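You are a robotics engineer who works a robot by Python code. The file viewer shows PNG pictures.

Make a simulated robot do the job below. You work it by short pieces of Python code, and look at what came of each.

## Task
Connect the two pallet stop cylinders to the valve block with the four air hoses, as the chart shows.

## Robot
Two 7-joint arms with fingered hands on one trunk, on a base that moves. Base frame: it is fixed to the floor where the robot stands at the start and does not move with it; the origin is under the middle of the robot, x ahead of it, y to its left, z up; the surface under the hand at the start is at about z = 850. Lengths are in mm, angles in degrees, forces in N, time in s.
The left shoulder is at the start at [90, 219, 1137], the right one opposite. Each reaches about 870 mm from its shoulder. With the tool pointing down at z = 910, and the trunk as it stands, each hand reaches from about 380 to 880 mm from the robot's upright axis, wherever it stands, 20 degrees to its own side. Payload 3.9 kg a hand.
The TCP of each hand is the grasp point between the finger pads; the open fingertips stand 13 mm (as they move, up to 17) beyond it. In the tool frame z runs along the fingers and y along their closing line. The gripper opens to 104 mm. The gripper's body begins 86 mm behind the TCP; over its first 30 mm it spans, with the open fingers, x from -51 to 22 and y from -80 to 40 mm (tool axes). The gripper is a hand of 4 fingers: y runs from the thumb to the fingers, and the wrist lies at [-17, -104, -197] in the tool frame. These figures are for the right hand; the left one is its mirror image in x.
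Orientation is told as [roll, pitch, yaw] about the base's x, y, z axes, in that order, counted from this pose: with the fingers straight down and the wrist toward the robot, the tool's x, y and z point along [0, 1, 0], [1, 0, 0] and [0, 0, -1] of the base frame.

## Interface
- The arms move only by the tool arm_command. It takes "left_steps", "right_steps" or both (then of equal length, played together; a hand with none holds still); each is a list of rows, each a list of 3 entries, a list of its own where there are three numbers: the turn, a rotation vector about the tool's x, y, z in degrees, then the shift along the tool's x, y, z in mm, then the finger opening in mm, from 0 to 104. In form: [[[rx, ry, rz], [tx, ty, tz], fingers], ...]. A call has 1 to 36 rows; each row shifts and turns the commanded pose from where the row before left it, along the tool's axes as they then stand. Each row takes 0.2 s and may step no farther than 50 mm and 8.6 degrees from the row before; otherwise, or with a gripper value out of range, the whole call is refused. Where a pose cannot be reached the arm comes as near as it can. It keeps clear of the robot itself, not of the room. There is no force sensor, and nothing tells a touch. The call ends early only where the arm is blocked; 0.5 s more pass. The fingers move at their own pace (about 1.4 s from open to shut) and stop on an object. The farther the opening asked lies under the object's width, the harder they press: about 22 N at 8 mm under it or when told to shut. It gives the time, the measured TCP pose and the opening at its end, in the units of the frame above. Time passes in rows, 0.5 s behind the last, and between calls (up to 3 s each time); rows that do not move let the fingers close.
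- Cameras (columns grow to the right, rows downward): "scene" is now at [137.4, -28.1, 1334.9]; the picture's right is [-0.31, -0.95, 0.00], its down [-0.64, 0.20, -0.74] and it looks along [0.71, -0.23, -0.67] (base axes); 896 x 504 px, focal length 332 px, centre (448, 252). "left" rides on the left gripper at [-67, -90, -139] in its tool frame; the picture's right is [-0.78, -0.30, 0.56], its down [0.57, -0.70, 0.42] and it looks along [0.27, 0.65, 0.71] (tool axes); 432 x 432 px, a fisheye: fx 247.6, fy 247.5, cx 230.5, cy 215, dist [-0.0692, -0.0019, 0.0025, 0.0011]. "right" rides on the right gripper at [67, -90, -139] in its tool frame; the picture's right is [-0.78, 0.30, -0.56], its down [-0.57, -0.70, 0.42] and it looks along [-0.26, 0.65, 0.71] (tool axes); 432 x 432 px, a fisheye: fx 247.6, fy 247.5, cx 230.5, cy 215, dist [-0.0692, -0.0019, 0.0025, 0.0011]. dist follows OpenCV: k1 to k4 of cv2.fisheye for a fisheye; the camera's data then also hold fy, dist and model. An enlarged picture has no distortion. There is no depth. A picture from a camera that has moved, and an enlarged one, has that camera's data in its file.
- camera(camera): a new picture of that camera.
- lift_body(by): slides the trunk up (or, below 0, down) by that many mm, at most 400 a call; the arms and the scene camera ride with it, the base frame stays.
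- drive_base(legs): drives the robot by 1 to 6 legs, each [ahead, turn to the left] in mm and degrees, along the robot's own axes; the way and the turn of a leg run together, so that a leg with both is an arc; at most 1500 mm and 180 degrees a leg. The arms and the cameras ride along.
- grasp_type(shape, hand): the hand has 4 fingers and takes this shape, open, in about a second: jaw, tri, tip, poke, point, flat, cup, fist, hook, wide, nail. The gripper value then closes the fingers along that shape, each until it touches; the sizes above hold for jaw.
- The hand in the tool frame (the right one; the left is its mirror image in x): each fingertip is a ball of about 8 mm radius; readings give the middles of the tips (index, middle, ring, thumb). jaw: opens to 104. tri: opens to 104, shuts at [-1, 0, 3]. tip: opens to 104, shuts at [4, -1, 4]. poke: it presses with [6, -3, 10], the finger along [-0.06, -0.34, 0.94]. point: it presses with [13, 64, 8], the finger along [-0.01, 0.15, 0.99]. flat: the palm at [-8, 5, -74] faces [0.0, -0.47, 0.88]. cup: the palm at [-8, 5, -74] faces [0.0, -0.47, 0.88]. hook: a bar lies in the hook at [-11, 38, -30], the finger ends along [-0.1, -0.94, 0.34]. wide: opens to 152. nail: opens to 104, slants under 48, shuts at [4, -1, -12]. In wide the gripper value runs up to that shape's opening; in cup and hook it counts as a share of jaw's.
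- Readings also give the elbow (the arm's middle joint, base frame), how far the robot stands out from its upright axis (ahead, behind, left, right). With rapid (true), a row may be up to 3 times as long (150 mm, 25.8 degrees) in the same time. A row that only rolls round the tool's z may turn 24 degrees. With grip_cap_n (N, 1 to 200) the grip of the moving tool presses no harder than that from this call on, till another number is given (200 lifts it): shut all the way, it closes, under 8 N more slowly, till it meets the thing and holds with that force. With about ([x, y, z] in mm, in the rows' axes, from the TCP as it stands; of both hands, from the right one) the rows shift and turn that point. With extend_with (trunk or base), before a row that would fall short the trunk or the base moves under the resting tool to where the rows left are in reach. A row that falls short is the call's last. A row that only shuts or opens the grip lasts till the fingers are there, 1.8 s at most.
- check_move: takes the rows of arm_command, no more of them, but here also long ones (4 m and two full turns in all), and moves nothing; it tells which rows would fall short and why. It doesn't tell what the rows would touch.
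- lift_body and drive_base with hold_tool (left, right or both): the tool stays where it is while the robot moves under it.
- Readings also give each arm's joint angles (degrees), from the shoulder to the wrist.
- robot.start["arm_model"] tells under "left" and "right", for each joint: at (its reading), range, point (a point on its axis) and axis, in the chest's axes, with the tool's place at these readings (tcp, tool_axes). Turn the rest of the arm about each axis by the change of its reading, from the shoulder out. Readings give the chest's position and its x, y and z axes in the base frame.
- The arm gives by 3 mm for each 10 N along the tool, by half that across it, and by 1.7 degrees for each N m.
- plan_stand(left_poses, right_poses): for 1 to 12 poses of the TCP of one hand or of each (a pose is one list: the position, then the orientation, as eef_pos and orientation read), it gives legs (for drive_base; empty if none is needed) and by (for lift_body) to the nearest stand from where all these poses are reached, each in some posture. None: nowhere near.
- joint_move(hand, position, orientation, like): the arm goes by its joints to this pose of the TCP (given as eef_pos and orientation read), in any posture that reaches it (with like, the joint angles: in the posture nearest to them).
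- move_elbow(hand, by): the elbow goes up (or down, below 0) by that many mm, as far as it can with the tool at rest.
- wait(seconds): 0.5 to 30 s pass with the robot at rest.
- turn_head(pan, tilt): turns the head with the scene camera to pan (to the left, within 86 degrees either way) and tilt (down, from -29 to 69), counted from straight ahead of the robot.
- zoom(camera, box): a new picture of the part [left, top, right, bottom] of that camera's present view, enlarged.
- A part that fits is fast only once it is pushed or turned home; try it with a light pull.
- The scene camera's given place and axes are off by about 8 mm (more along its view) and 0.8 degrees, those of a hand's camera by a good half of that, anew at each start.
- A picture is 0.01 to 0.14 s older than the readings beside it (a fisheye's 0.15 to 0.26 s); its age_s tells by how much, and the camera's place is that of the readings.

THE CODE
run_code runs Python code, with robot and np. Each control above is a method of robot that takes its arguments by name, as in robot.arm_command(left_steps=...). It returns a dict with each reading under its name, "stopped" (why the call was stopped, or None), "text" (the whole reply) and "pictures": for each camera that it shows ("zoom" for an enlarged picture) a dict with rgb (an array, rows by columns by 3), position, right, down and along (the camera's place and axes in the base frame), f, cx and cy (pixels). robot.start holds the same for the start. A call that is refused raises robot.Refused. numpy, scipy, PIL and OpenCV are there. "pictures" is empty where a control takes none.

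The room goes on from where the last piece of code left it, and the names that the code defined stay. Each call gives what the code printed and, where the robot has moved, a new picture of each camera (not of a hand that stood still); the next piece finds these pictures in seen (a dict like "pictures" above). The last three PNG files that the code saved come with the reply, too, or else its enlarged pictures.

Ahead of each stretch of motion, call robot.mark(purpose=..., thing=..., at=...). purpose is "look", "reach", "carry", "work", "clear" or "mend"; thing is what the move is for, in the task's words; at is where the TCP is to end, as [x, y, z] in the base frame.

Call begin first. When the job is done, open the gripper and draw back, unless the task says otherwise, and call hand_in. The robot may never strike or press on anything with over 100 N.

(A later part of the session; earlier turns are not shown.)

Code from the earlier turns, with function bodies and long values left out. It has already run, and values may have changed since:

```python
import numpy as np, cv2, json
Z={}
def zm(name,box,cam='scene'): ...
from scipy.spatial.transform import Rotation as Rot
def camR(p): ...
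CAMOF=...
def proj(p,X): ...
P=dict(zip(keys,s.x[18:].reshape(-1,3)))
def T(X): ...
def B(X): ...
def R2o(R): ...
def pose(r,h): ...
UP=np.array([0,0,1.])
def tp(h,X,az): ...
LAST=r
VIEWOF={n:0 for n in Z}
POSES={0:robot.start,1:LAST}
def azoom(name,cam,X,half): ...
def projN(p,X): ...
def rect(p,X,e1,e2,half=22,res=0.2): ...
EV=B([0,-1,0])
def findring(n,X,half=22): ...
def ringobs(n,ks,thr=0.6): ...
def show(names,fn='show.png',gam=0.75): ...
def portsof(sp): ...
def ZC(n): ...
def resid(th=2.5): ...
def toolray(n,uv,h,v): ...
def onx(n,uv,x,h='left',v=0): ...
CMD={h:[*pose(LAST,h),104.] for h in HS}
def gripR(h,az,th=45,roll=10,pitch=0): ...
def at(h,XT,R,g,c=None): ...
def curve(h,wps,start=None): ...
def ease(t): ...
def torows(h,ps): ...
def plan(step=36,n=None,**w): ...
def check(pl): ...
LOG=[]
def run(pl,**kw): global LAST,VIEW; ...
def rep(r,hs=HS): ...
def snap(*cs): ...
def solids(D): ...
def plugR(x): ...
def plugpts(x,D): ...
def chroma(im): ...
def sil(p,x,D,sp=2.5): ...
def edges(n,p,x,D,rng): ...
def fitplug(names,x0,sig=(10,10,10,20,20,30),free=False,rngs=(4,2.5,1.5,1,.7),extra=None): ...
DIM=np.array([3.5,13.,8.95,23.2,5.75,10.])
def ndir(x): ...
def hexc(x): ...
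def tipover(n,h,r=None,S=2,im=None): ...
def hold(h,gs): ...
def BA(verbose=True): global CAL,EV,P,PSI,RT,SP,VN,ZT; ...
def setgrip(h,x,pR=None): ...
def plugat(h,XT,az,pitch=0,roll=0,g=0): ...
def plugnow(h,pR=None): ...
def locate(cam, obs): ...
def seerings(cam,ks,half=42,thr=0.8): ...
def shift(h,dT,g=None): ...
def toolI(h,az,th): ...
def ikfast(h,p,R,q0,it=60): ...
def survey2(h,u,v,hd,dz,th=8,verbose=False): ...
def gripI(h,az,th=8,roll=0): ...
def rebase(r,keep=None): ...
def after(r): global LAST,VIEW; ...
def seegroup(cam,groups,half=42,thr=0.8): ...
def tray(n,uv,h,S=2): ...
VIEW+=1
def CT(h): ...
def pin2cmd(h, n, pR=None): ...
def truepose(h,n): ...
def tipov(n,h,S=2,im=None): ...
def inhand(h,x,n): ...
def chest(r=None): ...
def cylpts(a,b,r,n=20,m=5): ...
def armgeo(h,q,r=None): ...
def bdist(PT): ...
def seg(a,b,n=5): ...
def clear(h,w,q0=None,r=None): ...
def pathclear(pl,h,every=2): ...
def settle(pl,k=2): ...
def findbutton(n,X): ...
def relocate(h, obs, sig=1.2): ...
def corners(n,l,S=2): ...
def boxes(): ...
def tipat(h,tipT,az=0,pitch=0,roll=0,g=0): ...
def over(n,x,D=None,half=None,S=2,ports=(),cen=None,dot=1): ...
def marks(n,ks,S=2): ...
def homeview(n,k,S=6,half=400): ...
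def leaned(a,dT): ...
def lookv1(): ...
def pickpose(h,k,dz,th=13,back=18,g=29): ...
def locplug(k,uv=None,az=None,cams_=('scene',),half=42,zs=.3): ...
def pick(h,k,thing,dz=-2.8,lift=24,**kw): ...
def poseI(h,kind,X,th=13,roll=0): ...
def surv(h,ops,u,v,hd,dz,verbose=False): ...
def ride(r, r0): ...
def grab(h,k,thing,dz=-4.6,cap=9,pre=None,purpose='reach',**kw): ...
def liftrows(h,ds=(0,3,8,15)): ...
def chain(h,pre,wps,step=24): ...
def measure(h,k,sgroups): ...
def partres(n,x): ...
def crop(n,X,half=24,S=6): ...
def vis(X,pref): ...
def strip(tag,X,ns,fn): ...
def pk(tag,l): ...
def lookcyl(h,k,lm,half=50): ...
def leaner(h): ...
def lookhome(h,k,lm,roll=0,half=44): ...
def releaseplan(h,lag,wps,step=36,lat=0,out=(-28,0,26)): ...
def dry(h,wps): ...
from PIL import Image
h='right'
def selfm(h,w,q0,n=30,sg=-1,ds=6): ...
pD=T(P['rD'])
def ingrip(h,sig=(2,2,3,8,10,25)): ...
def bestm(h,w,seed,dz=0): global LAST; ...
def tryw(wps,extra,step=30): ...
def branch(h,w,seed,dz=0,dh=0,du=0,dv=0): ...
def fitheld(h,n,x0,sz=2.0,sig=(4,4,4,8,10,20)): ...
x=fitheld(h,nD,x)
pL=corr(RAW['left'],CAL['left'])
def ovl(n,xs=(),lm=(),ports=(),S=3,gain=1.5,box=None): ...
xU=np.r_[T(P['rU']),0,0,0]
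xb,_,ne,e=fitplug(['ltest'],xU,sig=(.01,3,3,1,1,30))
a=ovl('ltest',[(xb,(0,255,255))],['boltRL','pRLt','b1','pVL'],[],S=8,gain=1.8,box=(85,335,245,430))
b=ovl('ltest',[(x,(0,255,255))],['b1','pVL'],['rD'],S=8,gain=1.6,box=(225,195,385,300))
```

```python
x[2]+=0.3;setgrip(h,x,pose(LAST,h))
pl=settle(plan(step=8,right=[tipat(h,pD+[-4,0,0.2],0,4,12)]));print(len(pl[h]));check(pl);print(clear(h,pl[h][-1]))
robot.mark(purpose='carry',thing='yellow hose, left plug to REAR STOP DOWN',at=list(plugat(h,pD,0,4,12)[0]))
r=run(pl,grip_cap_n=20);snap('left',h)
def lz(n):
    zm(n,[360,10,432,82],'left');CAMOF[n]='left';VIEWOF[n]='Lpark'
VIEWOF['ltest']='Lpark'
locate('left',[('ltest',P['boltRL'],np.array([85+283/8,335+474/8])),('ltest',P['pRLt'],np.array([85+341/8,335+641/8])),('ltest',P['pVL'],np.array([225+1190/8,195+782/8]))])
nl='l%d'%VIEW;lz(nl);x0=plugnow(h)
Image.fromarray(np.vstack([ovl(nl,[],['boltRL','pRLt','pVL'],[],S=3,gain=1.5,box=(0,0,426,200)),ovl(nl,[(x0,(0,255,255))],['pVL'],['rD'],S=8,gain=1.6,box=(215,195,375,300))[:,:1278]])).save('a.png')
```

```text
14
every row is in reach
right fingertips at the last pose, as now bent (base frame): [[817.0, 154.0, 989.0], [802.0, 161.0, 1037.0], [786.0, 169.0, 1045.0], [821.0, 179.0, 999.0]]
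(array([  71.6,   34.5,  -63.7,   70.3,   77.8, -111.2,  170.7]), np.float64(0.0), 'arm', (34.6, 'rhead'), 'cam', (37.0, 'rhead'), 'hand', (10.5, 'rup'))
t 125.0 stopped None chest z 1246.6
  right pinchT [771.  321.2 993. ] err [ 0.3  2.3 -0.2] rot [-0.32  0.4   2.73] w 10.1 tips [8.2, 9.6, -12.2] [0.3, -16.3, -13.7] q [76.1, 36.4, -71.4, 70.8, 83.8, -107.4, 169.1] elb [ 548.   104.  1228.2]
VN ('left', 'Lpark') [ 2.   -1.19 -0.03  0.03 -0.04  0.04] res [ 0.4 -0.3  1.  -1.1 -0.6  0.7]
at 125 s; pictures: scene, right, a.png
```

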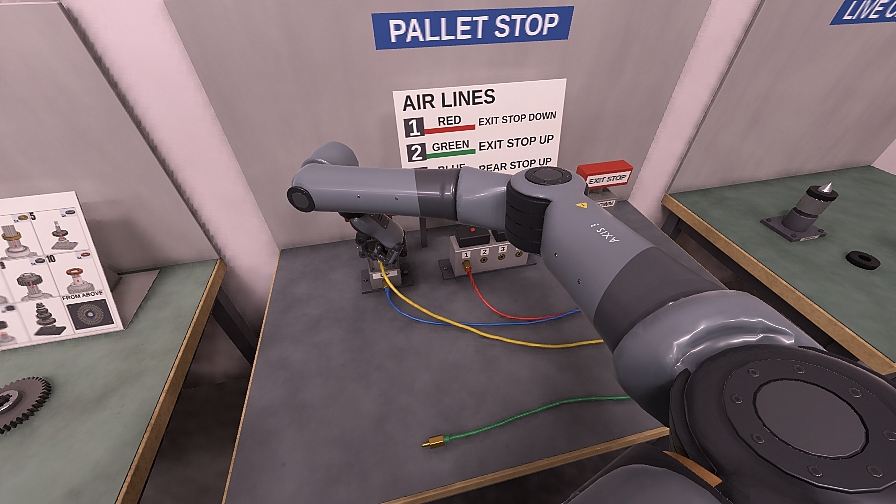

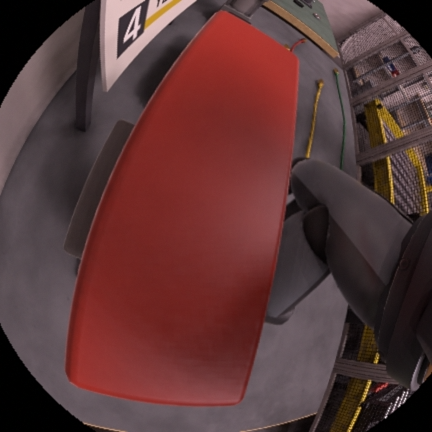

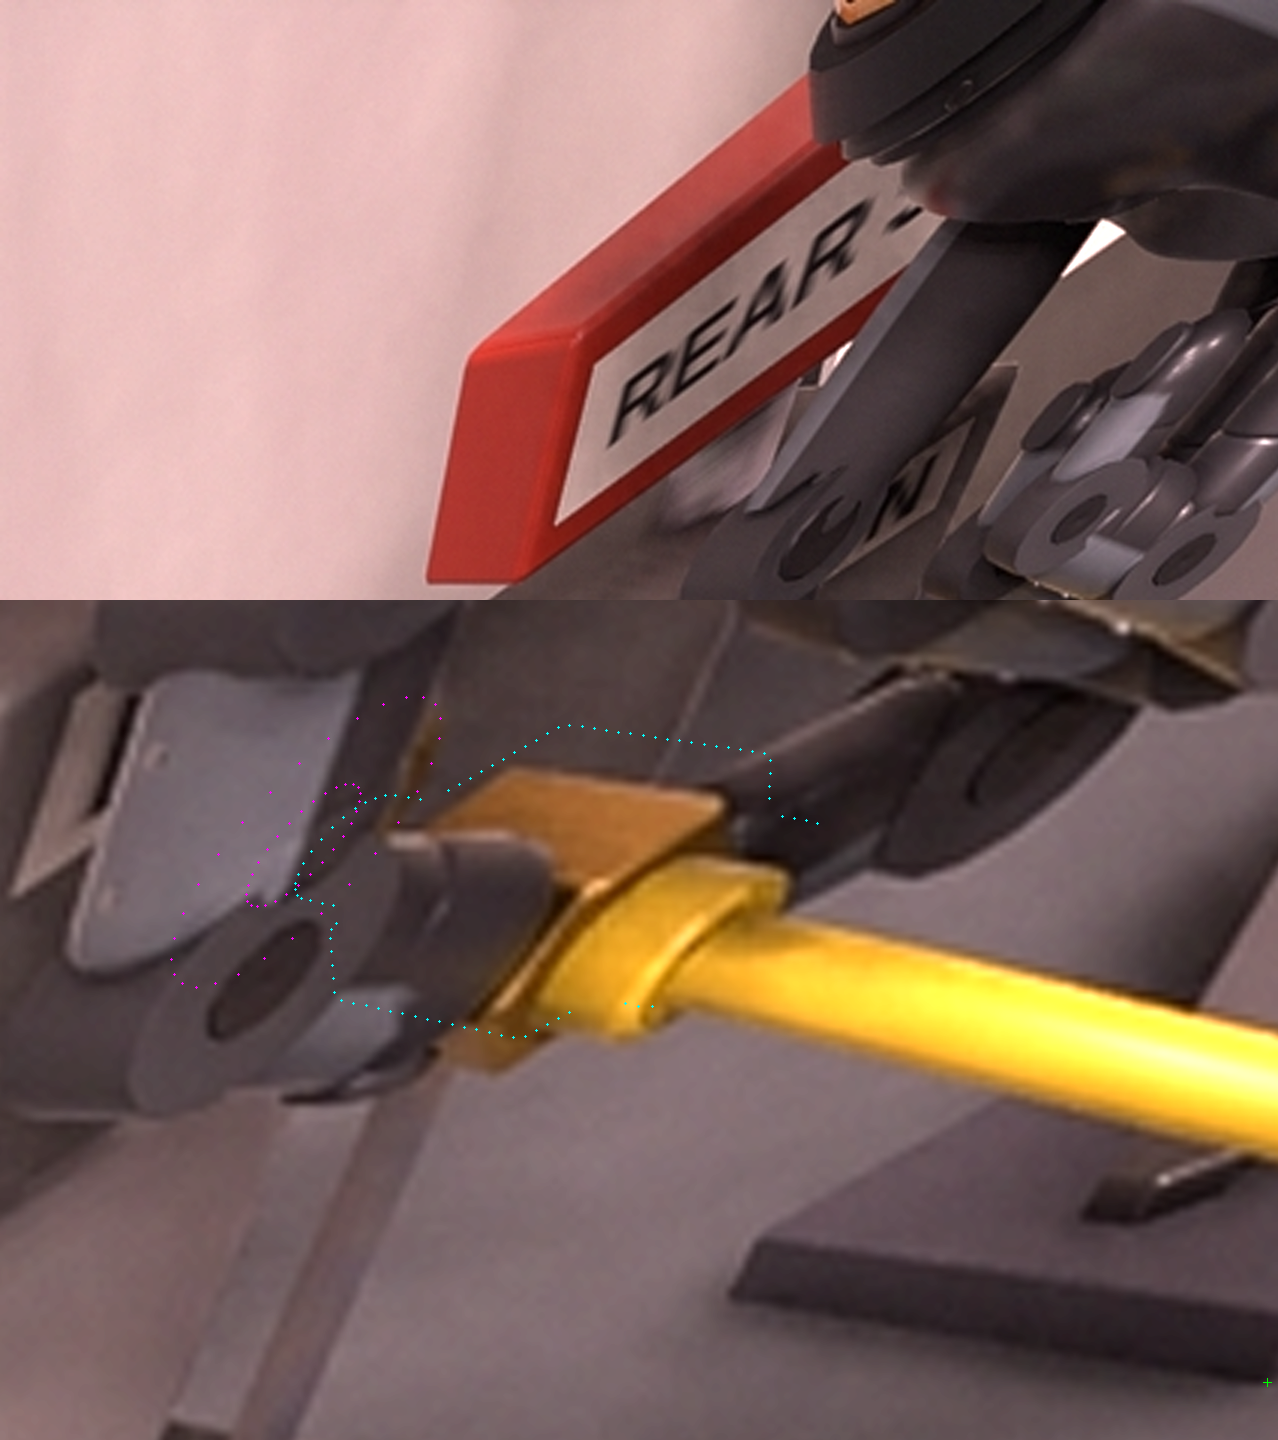

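```python
rprev=POSES[VIEW-1];pp,Rp=pose(rprev,h);cp,cR=LOG[-2][h][:2];cn,cnR=CMD[h][:2]
pred=(pp+Rp@cR.T@(cn-cp),Rp@cR.T@cnR);pn,Rn=pose(LAST,h)
print('reading-pred',T(pn-pred[0]),T(np.degrees(Rot.from_matrix(Rn@pred[1].T).as_rotvec())))
pm=(pn+pred[0])/2;Rm=Rot.from_matrix([Rn,pred[1]]).mean().as_matrix()
x0=plugnow(h,(pm,Rm));print('by arm',x0)
xl,_,ne,e=fitplug([nl],x0,sig=(.7,1.2,1.2,1,2,12),rngs=(2,1.5,1,.7));print('left cam',xl,ne,e,'tip-port',xl[:3]+13*ndir(xl)-pD)
Image.fromarray(ovl(nl,[(xl,(0,255,255))],['pVL'],['rD'],S=8,gain=1.6,box=(215,195,375,300))).save('a.png')
```

```text
reading-pred [0.6 2.1 0.5] [-0.4 -0.5 -0.6]
by arm [787.9 323.4 994.1   3.    3.3   5.2]
left cam [787.9 323.7 993.3   2.9   3.8   0.7] [15] 0.2678883586058736 tip-port [-3.7  3.3 -1.3]
at 125 s; pictures: a.png
```

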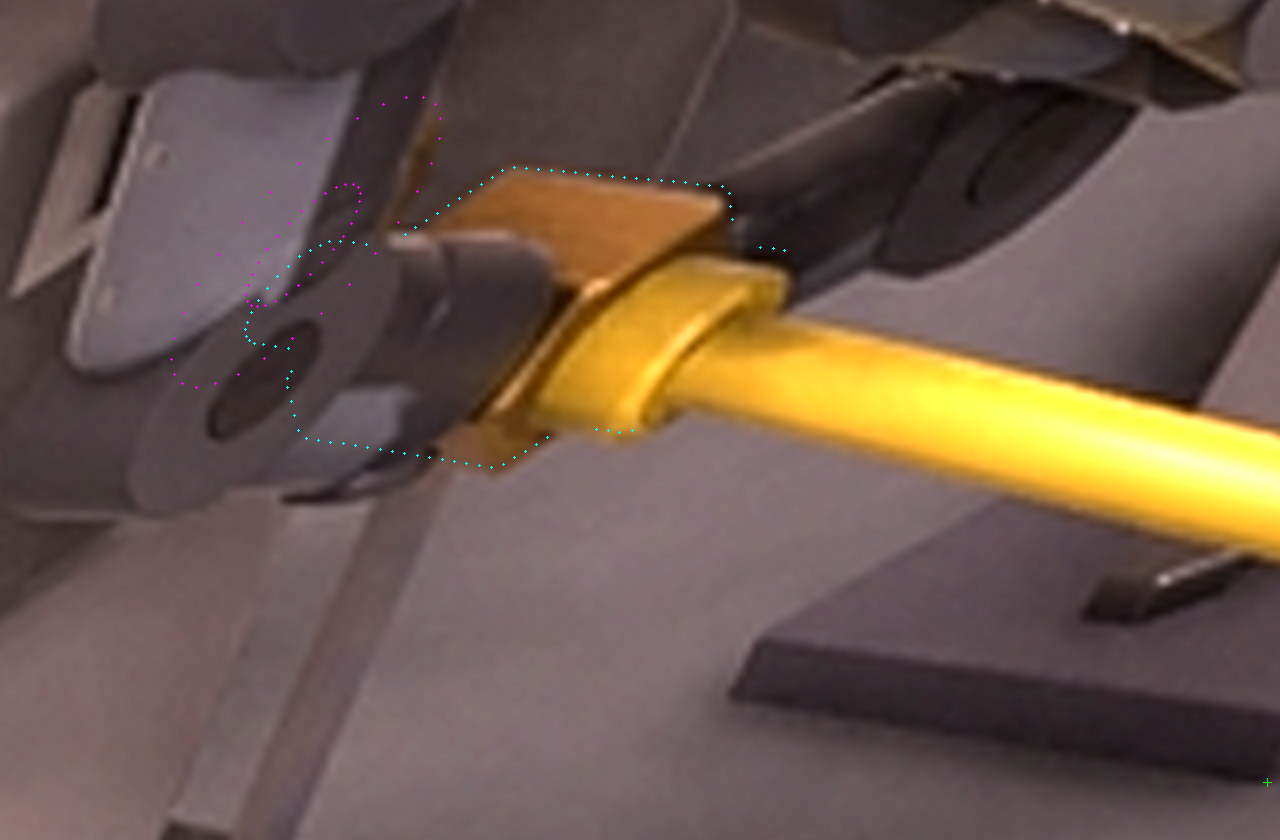

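```python
CMD[h][0],CMD[h][1]=pm,Rm
xx=xl.copy();xx[1]=323.6;xx[2]=993.5;setgrip(h,xx)
ws=[tipat(h,pD+d,a_,3.8,0) for d,a_ in (([-3.5,1.8,-.5],2.6),([-3,0,0.2],2.2),([-1.5,-.4,0.3],1.8),([0.5,-.3,.3],1.5),([3,-.2,.3],1.2),([5.5,0,.3],1))]
pl=settle({h:ws});check(pl);print(clear(h,ws[-1]))
robot.mark(purpose='work',thing='push the yellow plug into REAR STOP DOWN',at=list(plugat(h,pD,0,4,0)[0]))
r=run(pl,grip_cap_n=20);snap('left')
def lview(sig=(2.5,1.2,1.2,2,4,12)):
    nl='l%d'%VIEW;lz(nl);x0=plugnow(h);print('by arm',x0)
    xl,_,ne,e=fitplug([nl],x0,sig=sig,rngs=(3,2,1.5,1,.7));print('left cam',xl,ne,e,'tip-port',xl[:3]+13*ndir(xl)-pD)
    Image.fromarray(np.vstack([ovl(nl,[],[],[],S=3,gain=1.5,box=(0,0,426,200)),ovl(nl,[(x0,(255,0,0)),(xl,(0,255,255))],['pVL'],['rD'],S=8,gain=1.6,box=(205,185,365,300))[:,:1278]])).save('a.png');return xl
xl=lview()
```

```text
every row is in reach
right fingertips at the last pose, as now bent (base frame): [[825.0, 150.0, 990.0], [811.0, 157.0, 1038.0], [794.0, 166.0, 1047.0], [831.0, 175.0, 1000.0]]
(array([ 103.2,   31.4, -117.5,   64.1,  123.4,  -84.9,  161.7]), np.float64(0.0), 'arm', (27.4, 'rhead'), 'cam', (39.3, 'rhead'), 'hand', (1.6, 'rup'))
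t 127.1 stopped None chest z 1247.4
  right pinchT [777.6 317.9 993.7] err [-2.2  0.1 -0.3] rot [ 0.39 -0.08 -0.2 ] w 9.5 tips [8.2, 9.6, -12.2] [0.3, -14.1, -14.8] q [76.5, 35.2, -71.0, 67.1, 84.0, -107.2, 168.2] elb [ 544.1  111.  1228.3]
by arm [797.2 320.8 994.8   1.    3.8   0.7]
left cam [795.3 320.  994.2  -0.    1.7  -5.2] [19] 0.34857639235918 tip-port [ 3.7 -1.1 -0.9]
at 127 s; pictures: scene, right, a.png
```

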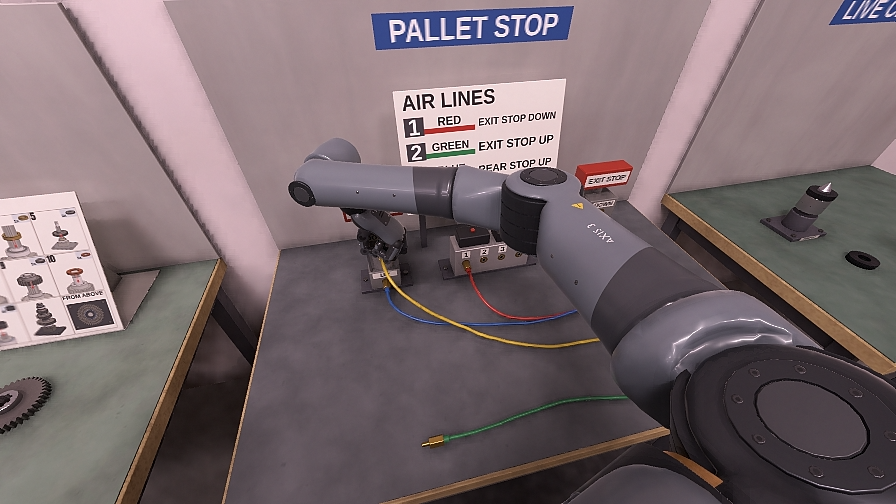

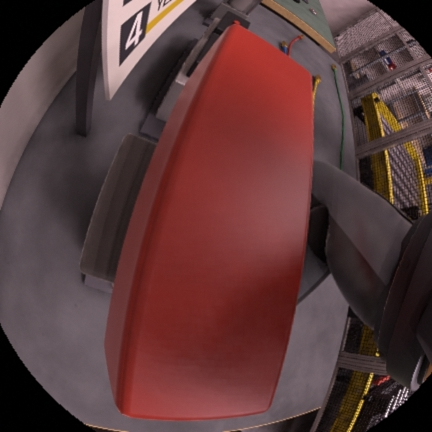

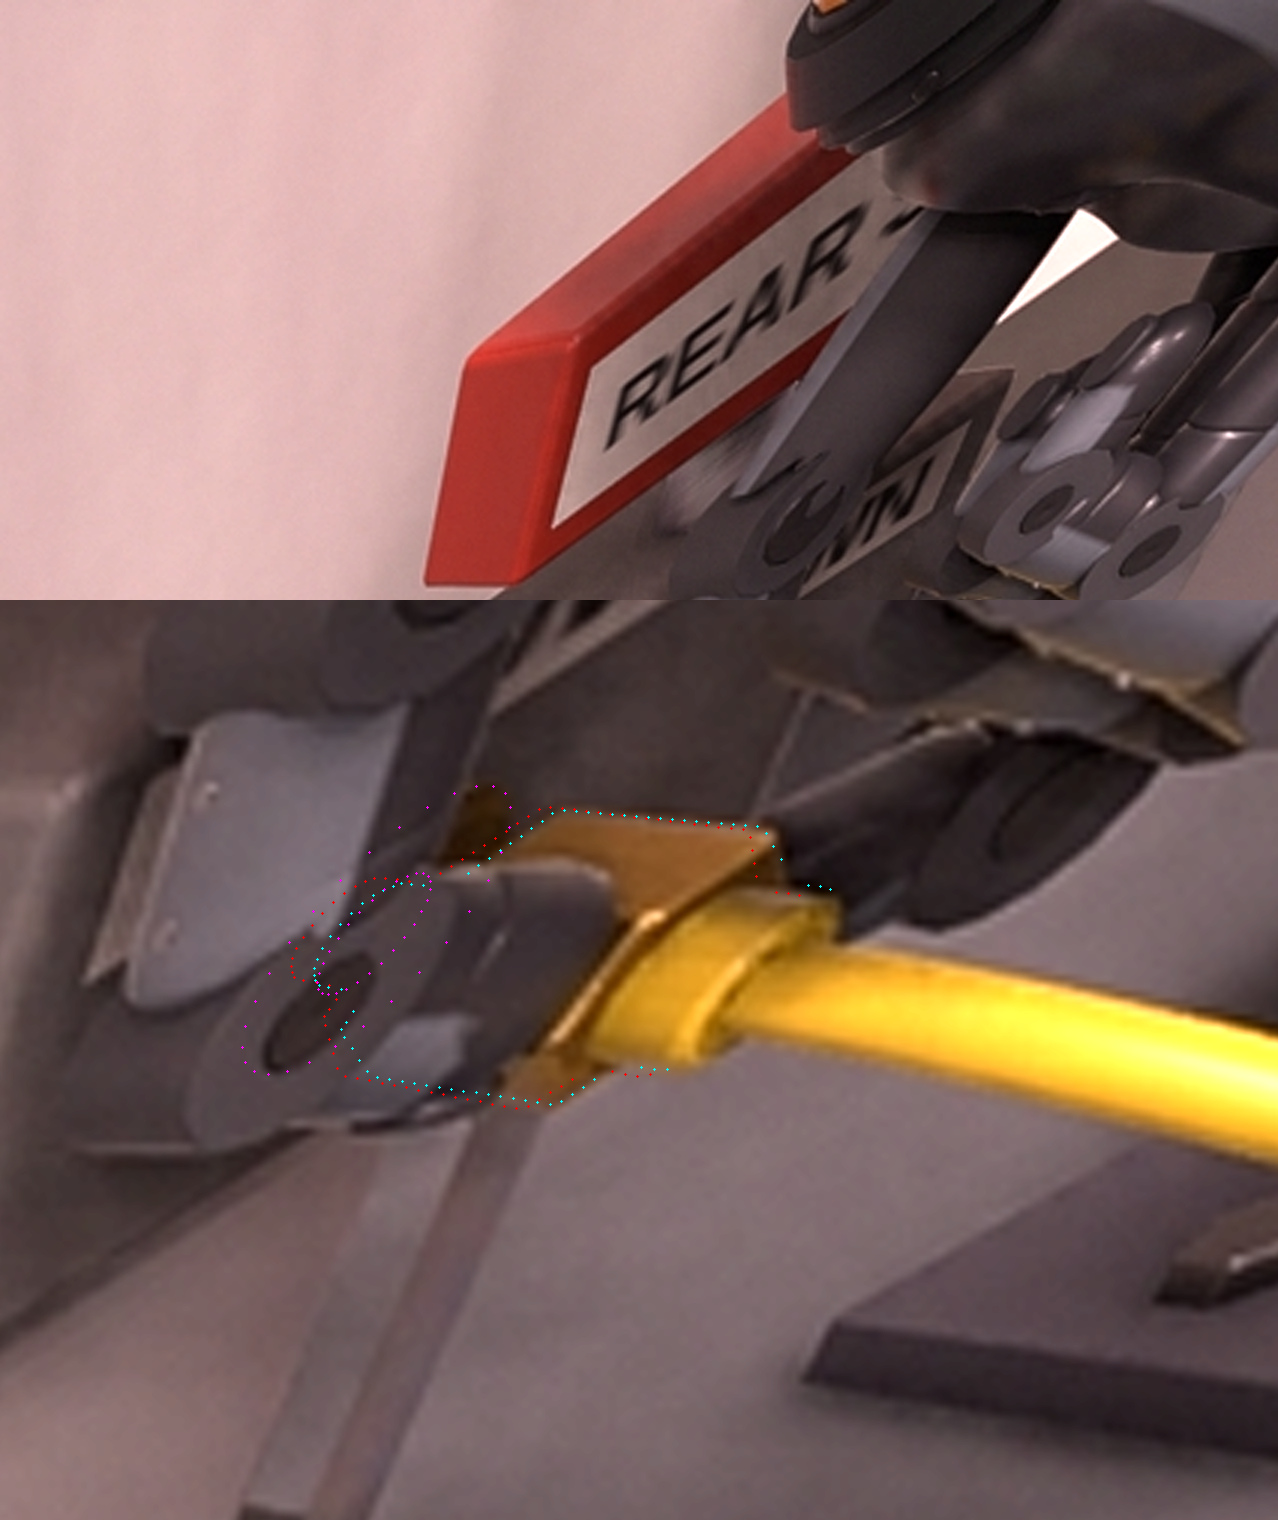

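```python
def lz(n):
    zm(n,[360,10,432,82],'left');CAMOF[n]='left';VIEWOF[n]='Lpark'
    g=lambda m:cv2.cvtColor(Z[m]['rgb'],cv2.COLOR_RGB2GRAY).astype(np.float32)
    tpl=g('ltest')[300:425,85:175];sc=cv2.matchTemplate(g(n)[292:432,77:183],tpl,cv2.TM_CCOEFF_NORMED);j,i=np.unravel_index(sc.argmax(),sc.shape)
    f=lambda a,b,c:(a-c)/(2*(a-2*b+c));dx=i-8+f(*sc[j,i-1:i+2]);dy=j-8+f(*sc[j-1:j+2,i])
    for k in ('position','right','down','along','f','cx','cy'): Z[n][k]=Z['ltest'][k]
    Z[n]['cx']+=dx;Z[n]['cy']+=dy;print('reg',round(dx,2),round(dy,2))
ws=[tipat(h,pD+d,1,3.8,0) for d in ([7.5,.2,.3],[9.5,.4,.3],[11.5,.6,.3])]
pl=settle({h:ws});r=run(pl,grip_cap_n=20);snap('left');xl=lview((2.5,.6,.6,2,4,12))
```

```text
t 128.4 stopped None chest z 1247.9
  right pinchT [782.4 317.4 994.7] err [-3.5 -1.   0.7] rot [ 0.33  0.04 -0.17] w 9.0 tips [8.2, 9.6, -12.2] [-0.9, -14.1, -15.0] q [77.0, 34.1, -71.2, 64.7, 83.8, -107.2, 167.0] elb [ 544.9  118.7 1226.2]
reg -1.75 0.86
by arm [803.2 321.4 994.8   1.    3.8   0.7]
left cam [801.9 321.6 994.5   1.7   1.1  -5.4] [10] 0.35221193803666706 tip-port [10.2  0.9 -0.7]
at 128 s; pictures: scene, right, a.png
```

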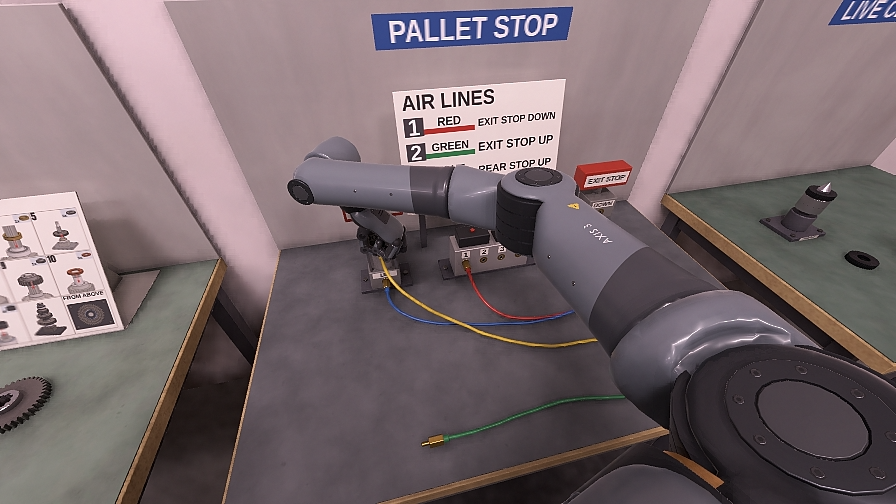

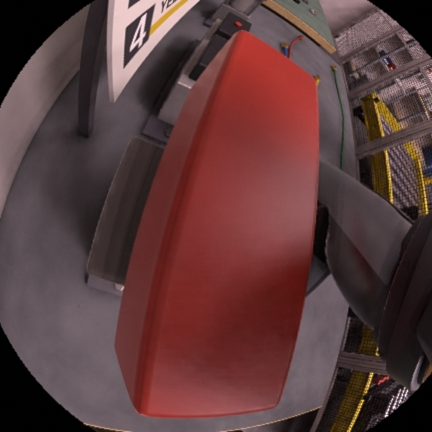

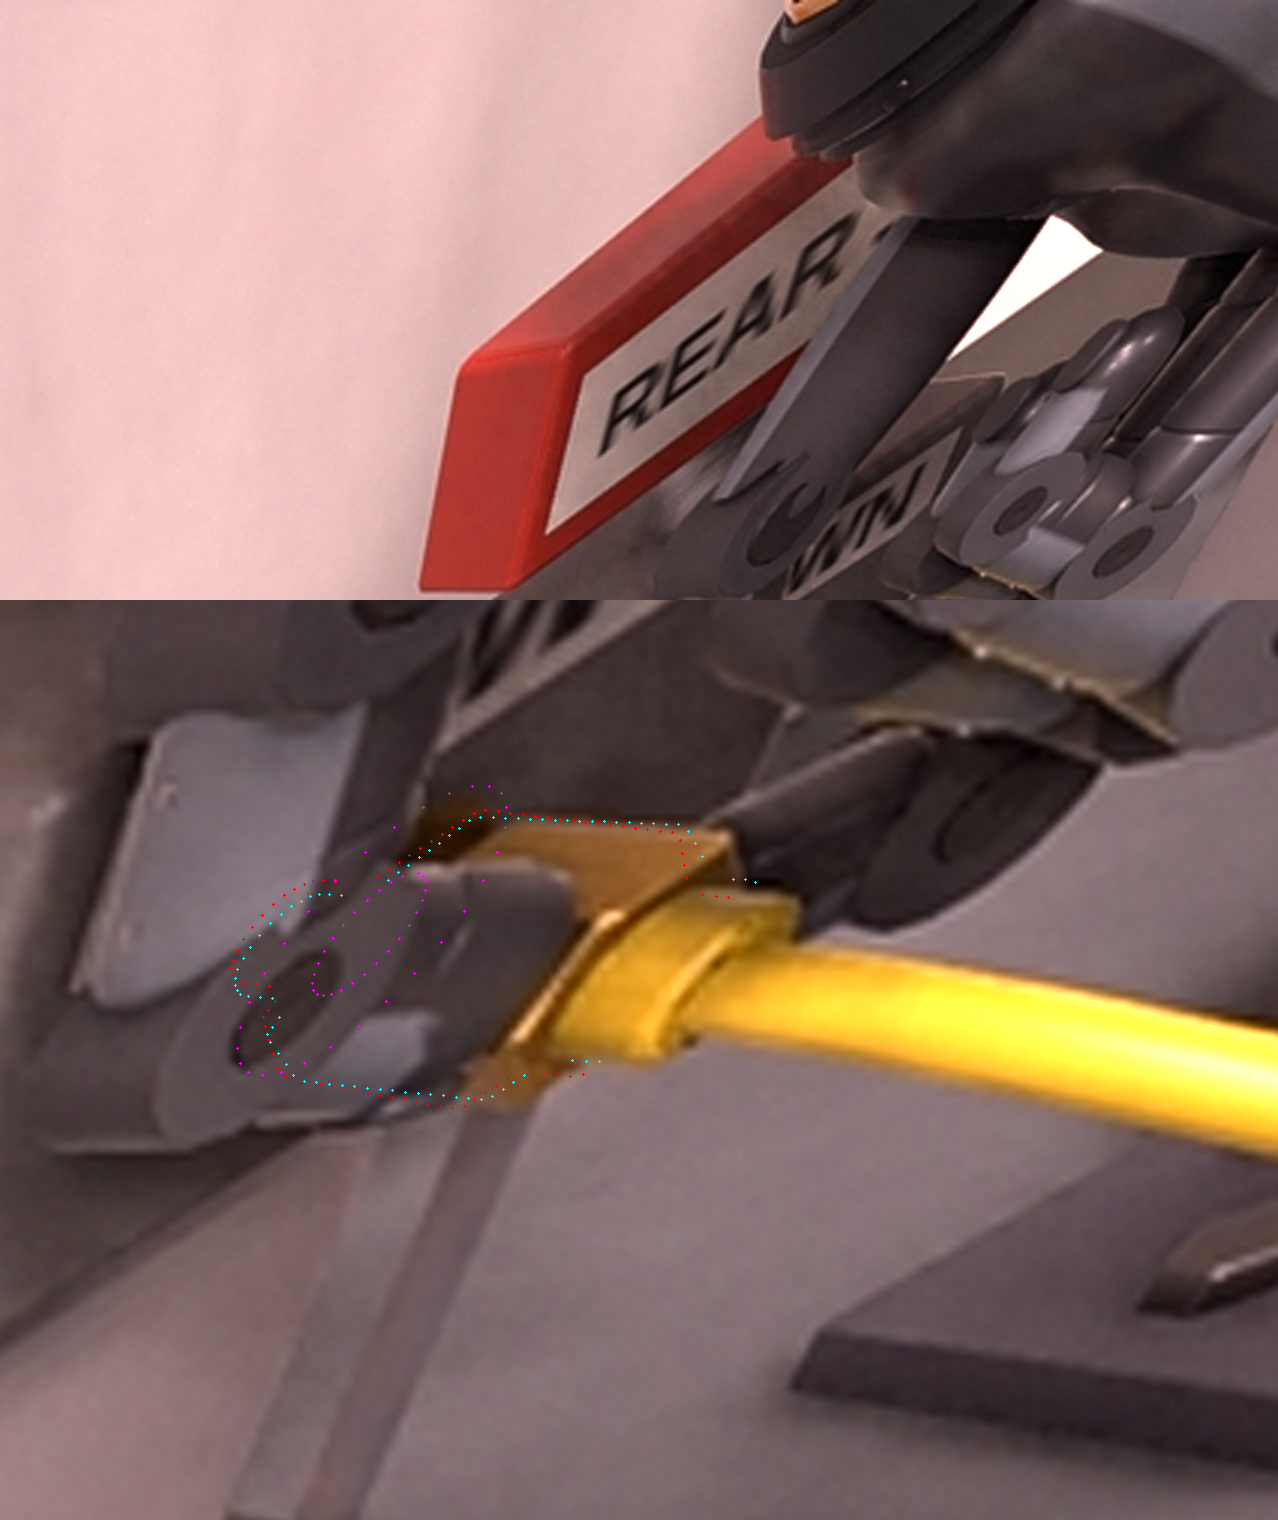

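```python
def yawer(h):
    p,R=CMD[h][:2];ti,tt=[p+R@np.array(LAST[h+'_fingertips'][i]) for i in (0,3)];ax=np.cross(B([1,0,0]),tt-ti);ax/=np.linalg.norm(ax);cpt=(ti+tt)/2
    def f(a,dT,g=0):
        Q=Rot.from_rotvec(np.radians(a)*ax).as_matrix();return [cpt+Q@(p-cpt)+B(dT),Q@R,g]
    return f
yw=yawer(h)
ws=[yw(2,[.6,-.2,0]),yw(4,[1.6,-.4,0]),yw(6,[2.8,-.6,0]),yw(6,[3.8,-.6,0])]
pl=settle({h:ws});check(pl);print(clear(h,CMD[h])[2:],clear(h,ws[-1]))
r=run(pl,grip_cap_n=20);snap('left')
def lshow(depths=(13,9.5)):
    nl='l%d'%VIEW;lz(nl)
    xs=[(np.r_[pD+[d-13,0,0],0,0,-5],c) for d,c in zip(depths,((0,255,0),(0,255,255)))]
    Image.fromarray(np.vstack([ovl(nl,[],[],[],S=3,gain=1.5,box=(0,0,426,200)),ovl(nl,xs,['pVL'],['rD'],S=8,gain=1.6,box=(205,185,365,300))[:,:1278]])).save('a.png')
lshow()
```

```text
every row is in reach
right fingertips at the last pose, as now bent (base frame): [[836.0, 148.0, 991.0], [819.0, 154.0, 1038.0], [802.0, 162.0, 1045.0], [836.0, 172.0, 1000.0]]
('arm', (23.4, 'rhead'), 'cam', (41.4, 'rhead'), 'hand', (-2.1, 'rhead')) (array([  96.2,   35. , -105.1,   66.2,  108.2,  -88.5,  161.2]), np.float64(0.0), 'arm', (26.2, 'rhead'), 'cam', (42.5, 'rhead'), 'hand', (-0.1, 'rup'))
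t 129.8 stopped None chest z 1248.5
  right pinchT [784.5 318.5 993.9] err [-5.3  0.6 -0.2] rot [ 0.09 -0.1  -0.51] w 8.6 tips [8.2, 9.6, -12.2] [-0.9, -14.1, -15.0] q [77.4, 36.3, -73.7, 69.0, 82.3, -104.6, 164.3] elb [ 548.   110.2 1233.7]
reg -1.7 0.88
at 130 s; pictures: scene, right, a.png
```

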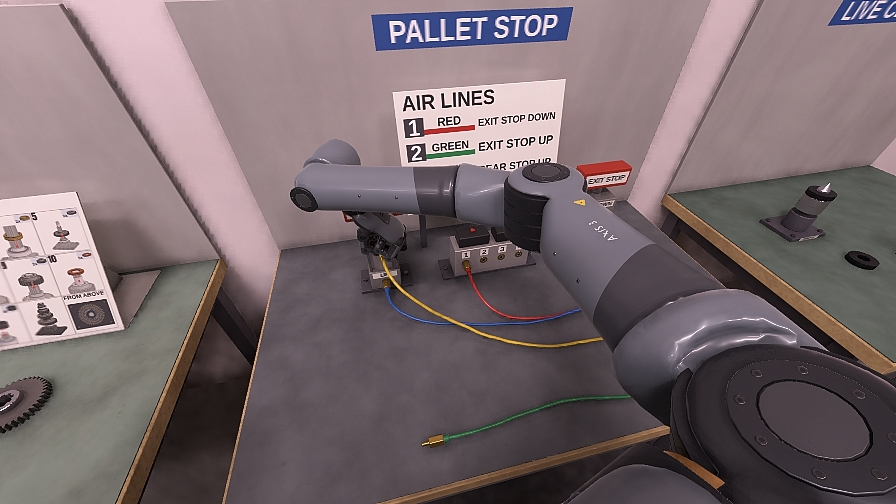

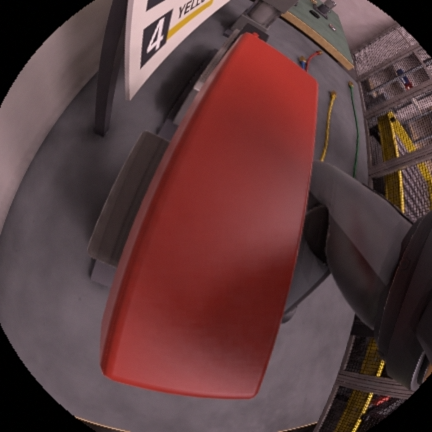

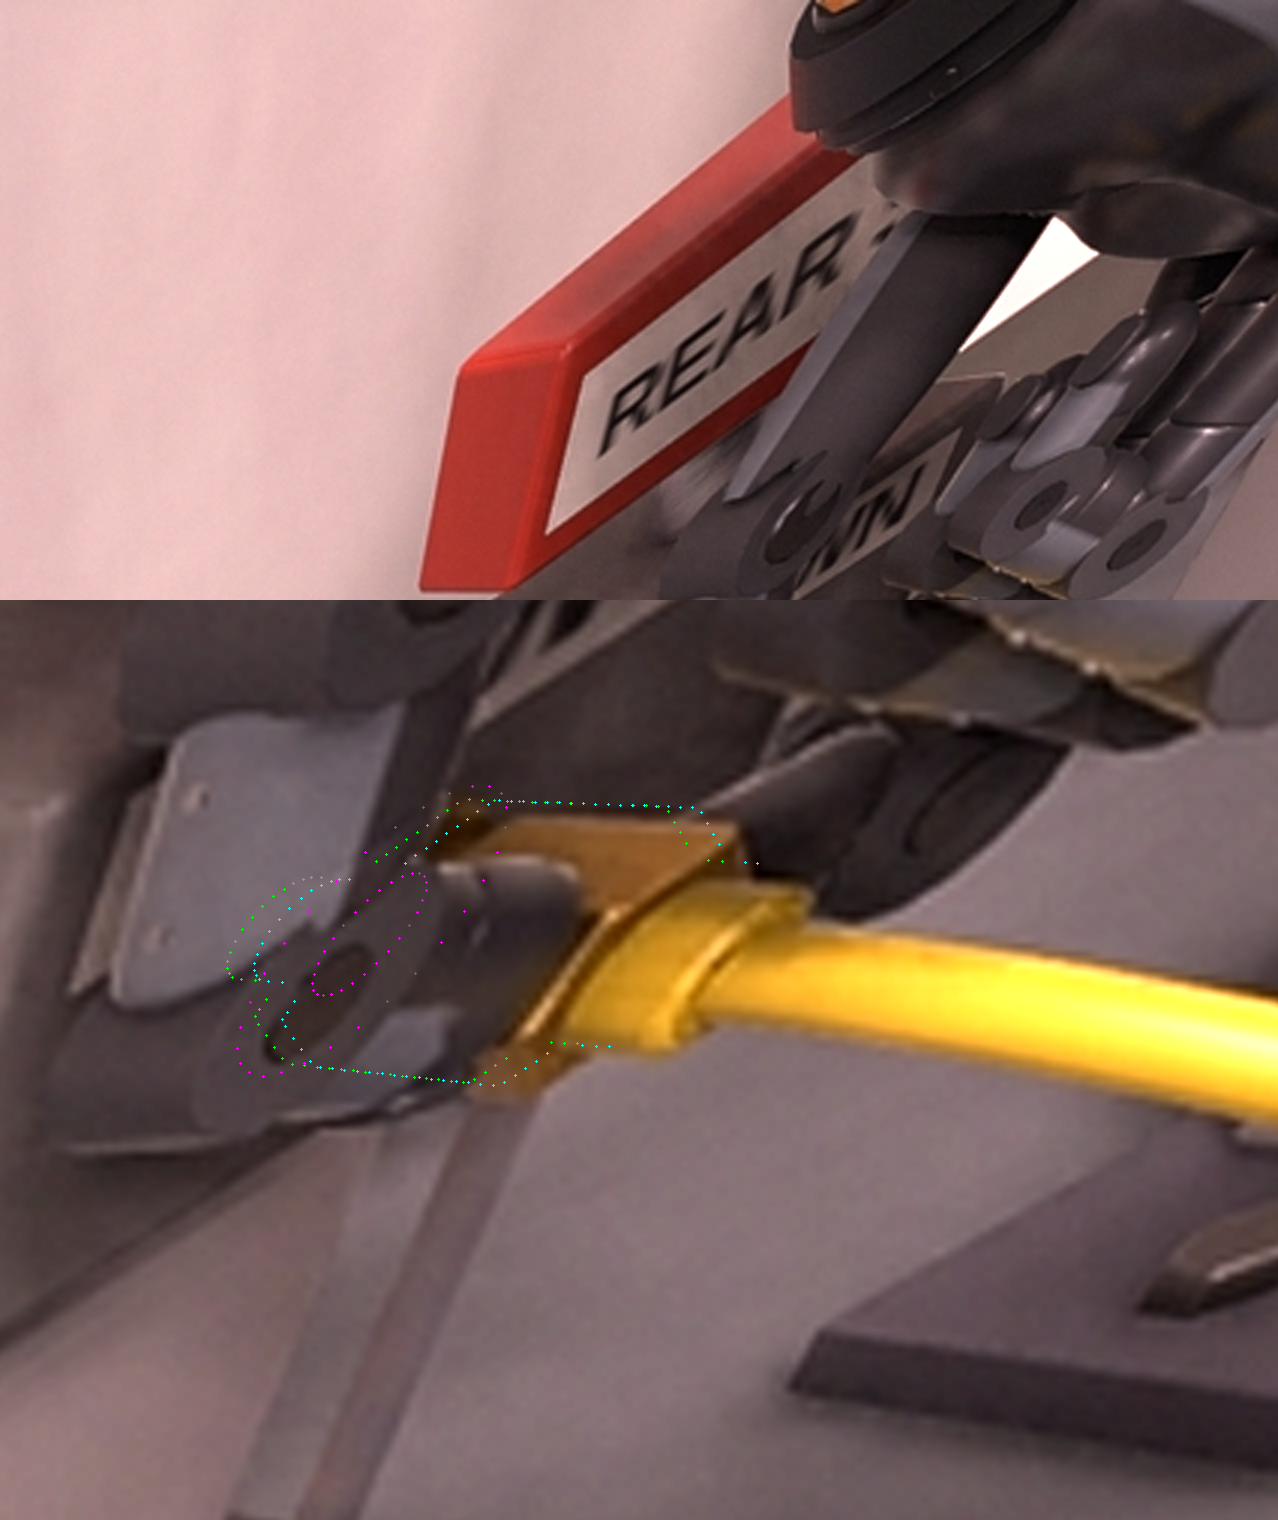

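```python
yw=yawer(h)
ws=[yw(0,[.3,.9,.8]),yw(0,[1.2,1.5,1.3]),yw(0,[2.4,1.7,1.4]),yw(0,[3.6,1.8,1.4])]
pl=settle({h:ws});r=run(pl,grip_cap_n=22);snap('left');lshow()
```

```text
t 131.1 stopped None chest z 1248.6
  right pinchT [787.6 318.4 996.1] err [-5.9 -1.2  0.6] rot [ 0.09 -0.1  -0.51] w 7.3 tips [8.0, 10.0, -10.7] [-0.8, -12.6, -14.6] q [77.6, 35.9, -73.7, 68.2, 82.2, -104.7, 163.9] elb [ 546.3  108.9 1233.7]
reg -2.04 1.08
at 131 s; pictures: scene, a.png
```

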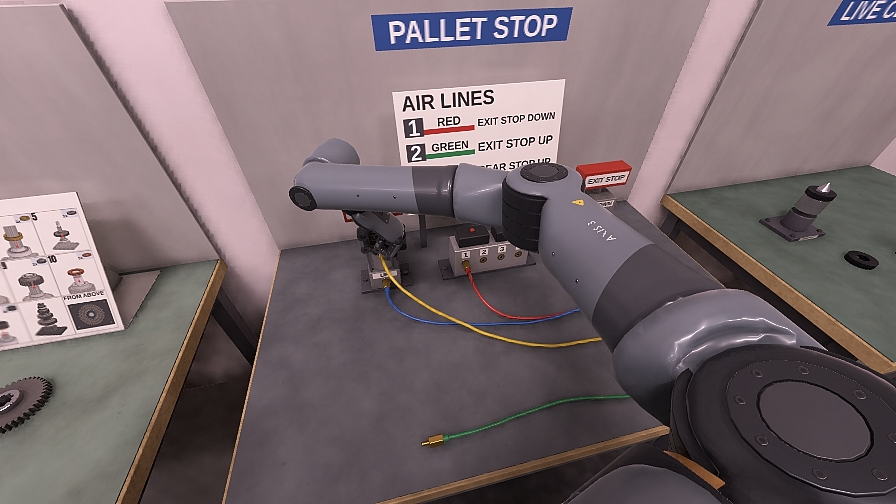

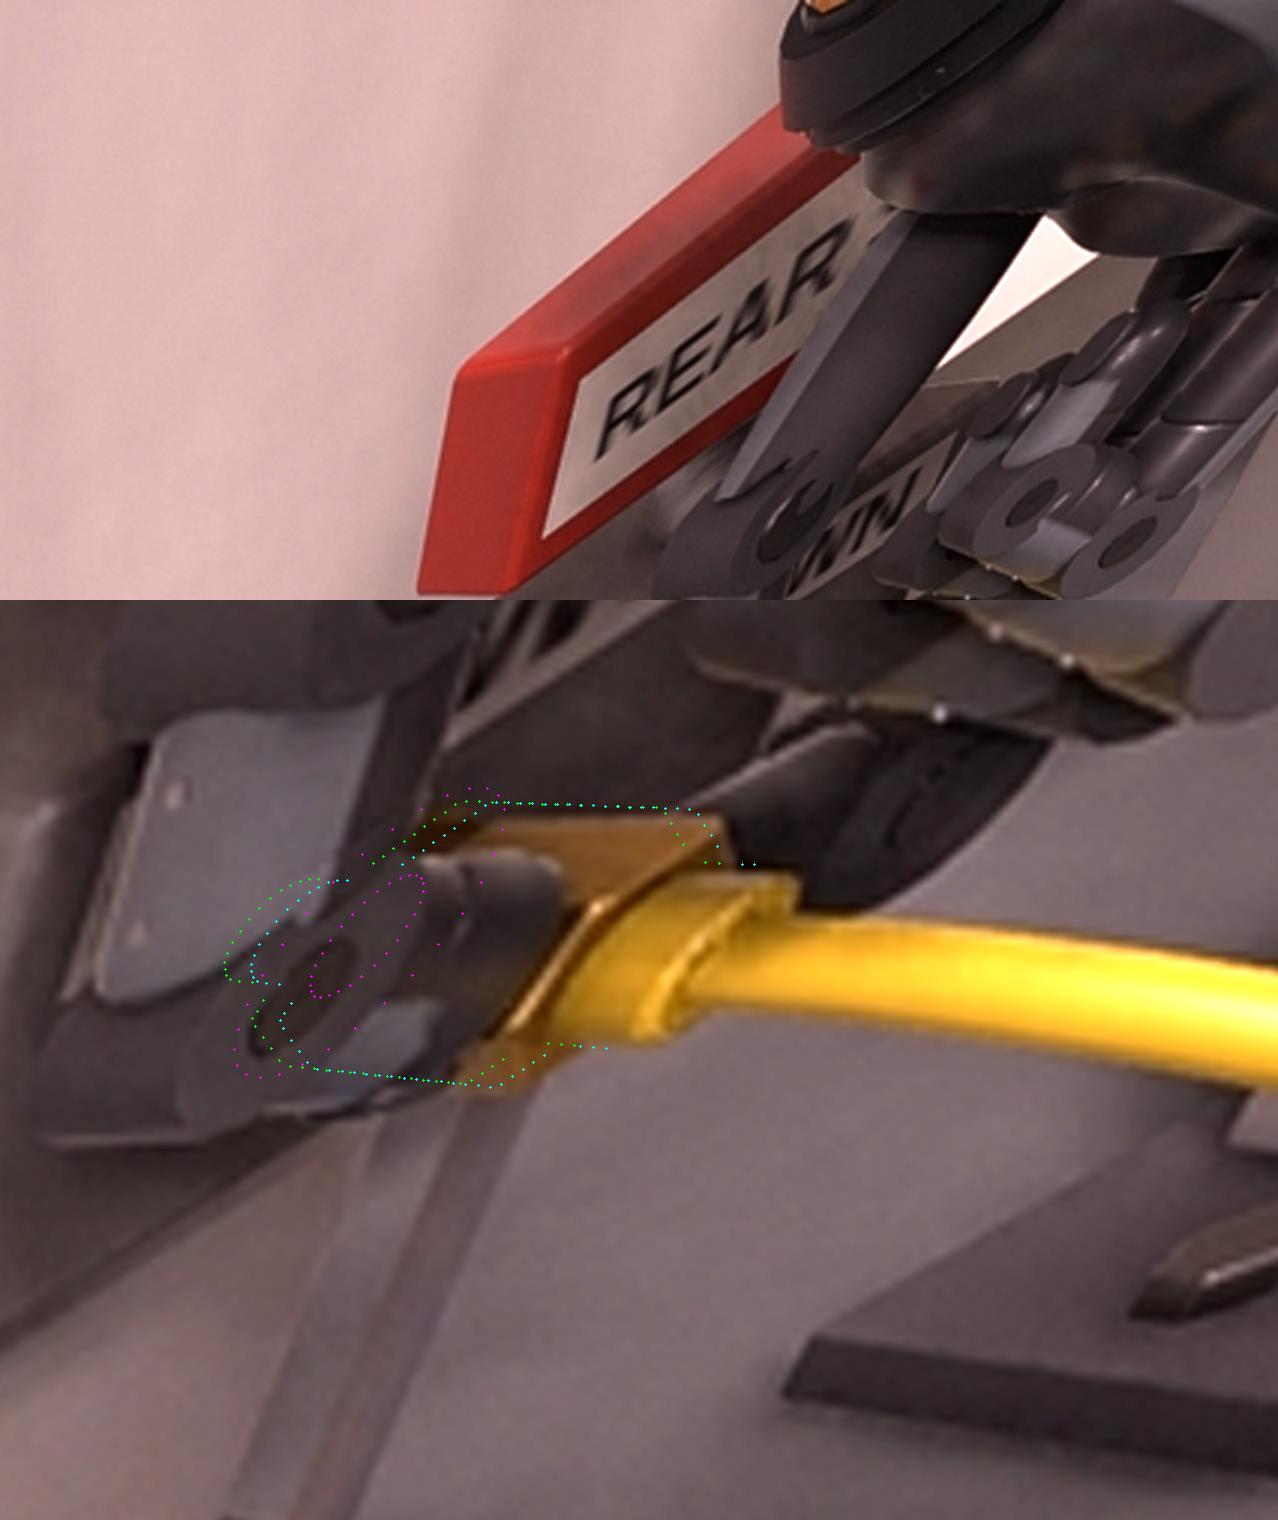

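```python
print(T(P['rD']),[T(CMD[h][0]+CMD[h][1]@np.array(LAST[h+'_fingertips'][i])) for i in (0,1,3)])
ws=[shift(h,d,g) for d,g in (([-2.5,-.3,-.2],0),([-4.6,-.6,-.5],0),([-4.6,-.6,-.5],22),([-9,-.6,-.8],22),([-16,-.6,-1.0],22),([-22.5,-.6,-1.2],22))]
pl=settle({h:ws});check(pl)
robot.mark(purpose='work',thing='take the yellow plug by its collar to press it home',at=list(ws[-1][0]))
r=run(pl,grip_cap_n=20);snap('left');lshow()
```

```text
[804.6 321.1 995.4] [array([795.3, 309.3, 990.5]), array([ 777.4,  311.4, 1038.6]), array([ 791.1,  331.2, 1000.8])]
every row is in reach
right fingertips at the last pose, as now bent (base frame): [[817.0, 154.0, 990.0], [801.0, 159.0, 1038.0], [783.0, 166.0, 1046.0], [818.0, 176.0, 999.0]]
t 133.6 stopped None chest z 1248.0
  right pinchT [770.7 319.  994.9] err [-0.2 -0.1  0.6] rot [ 0.18 -0.12 -0.31] w 22.8 tips [8.9, 17.5, -12.8] [0.6, -20.2, -13.4] q [76.1, 38.8, -72.7, 75.2, 82.4, -105.3, 167.8] elb [ 547.1   91.4 1229. ]
reg -0.26 -0.08
at 134 s; pictures: scene, right, a.png
```

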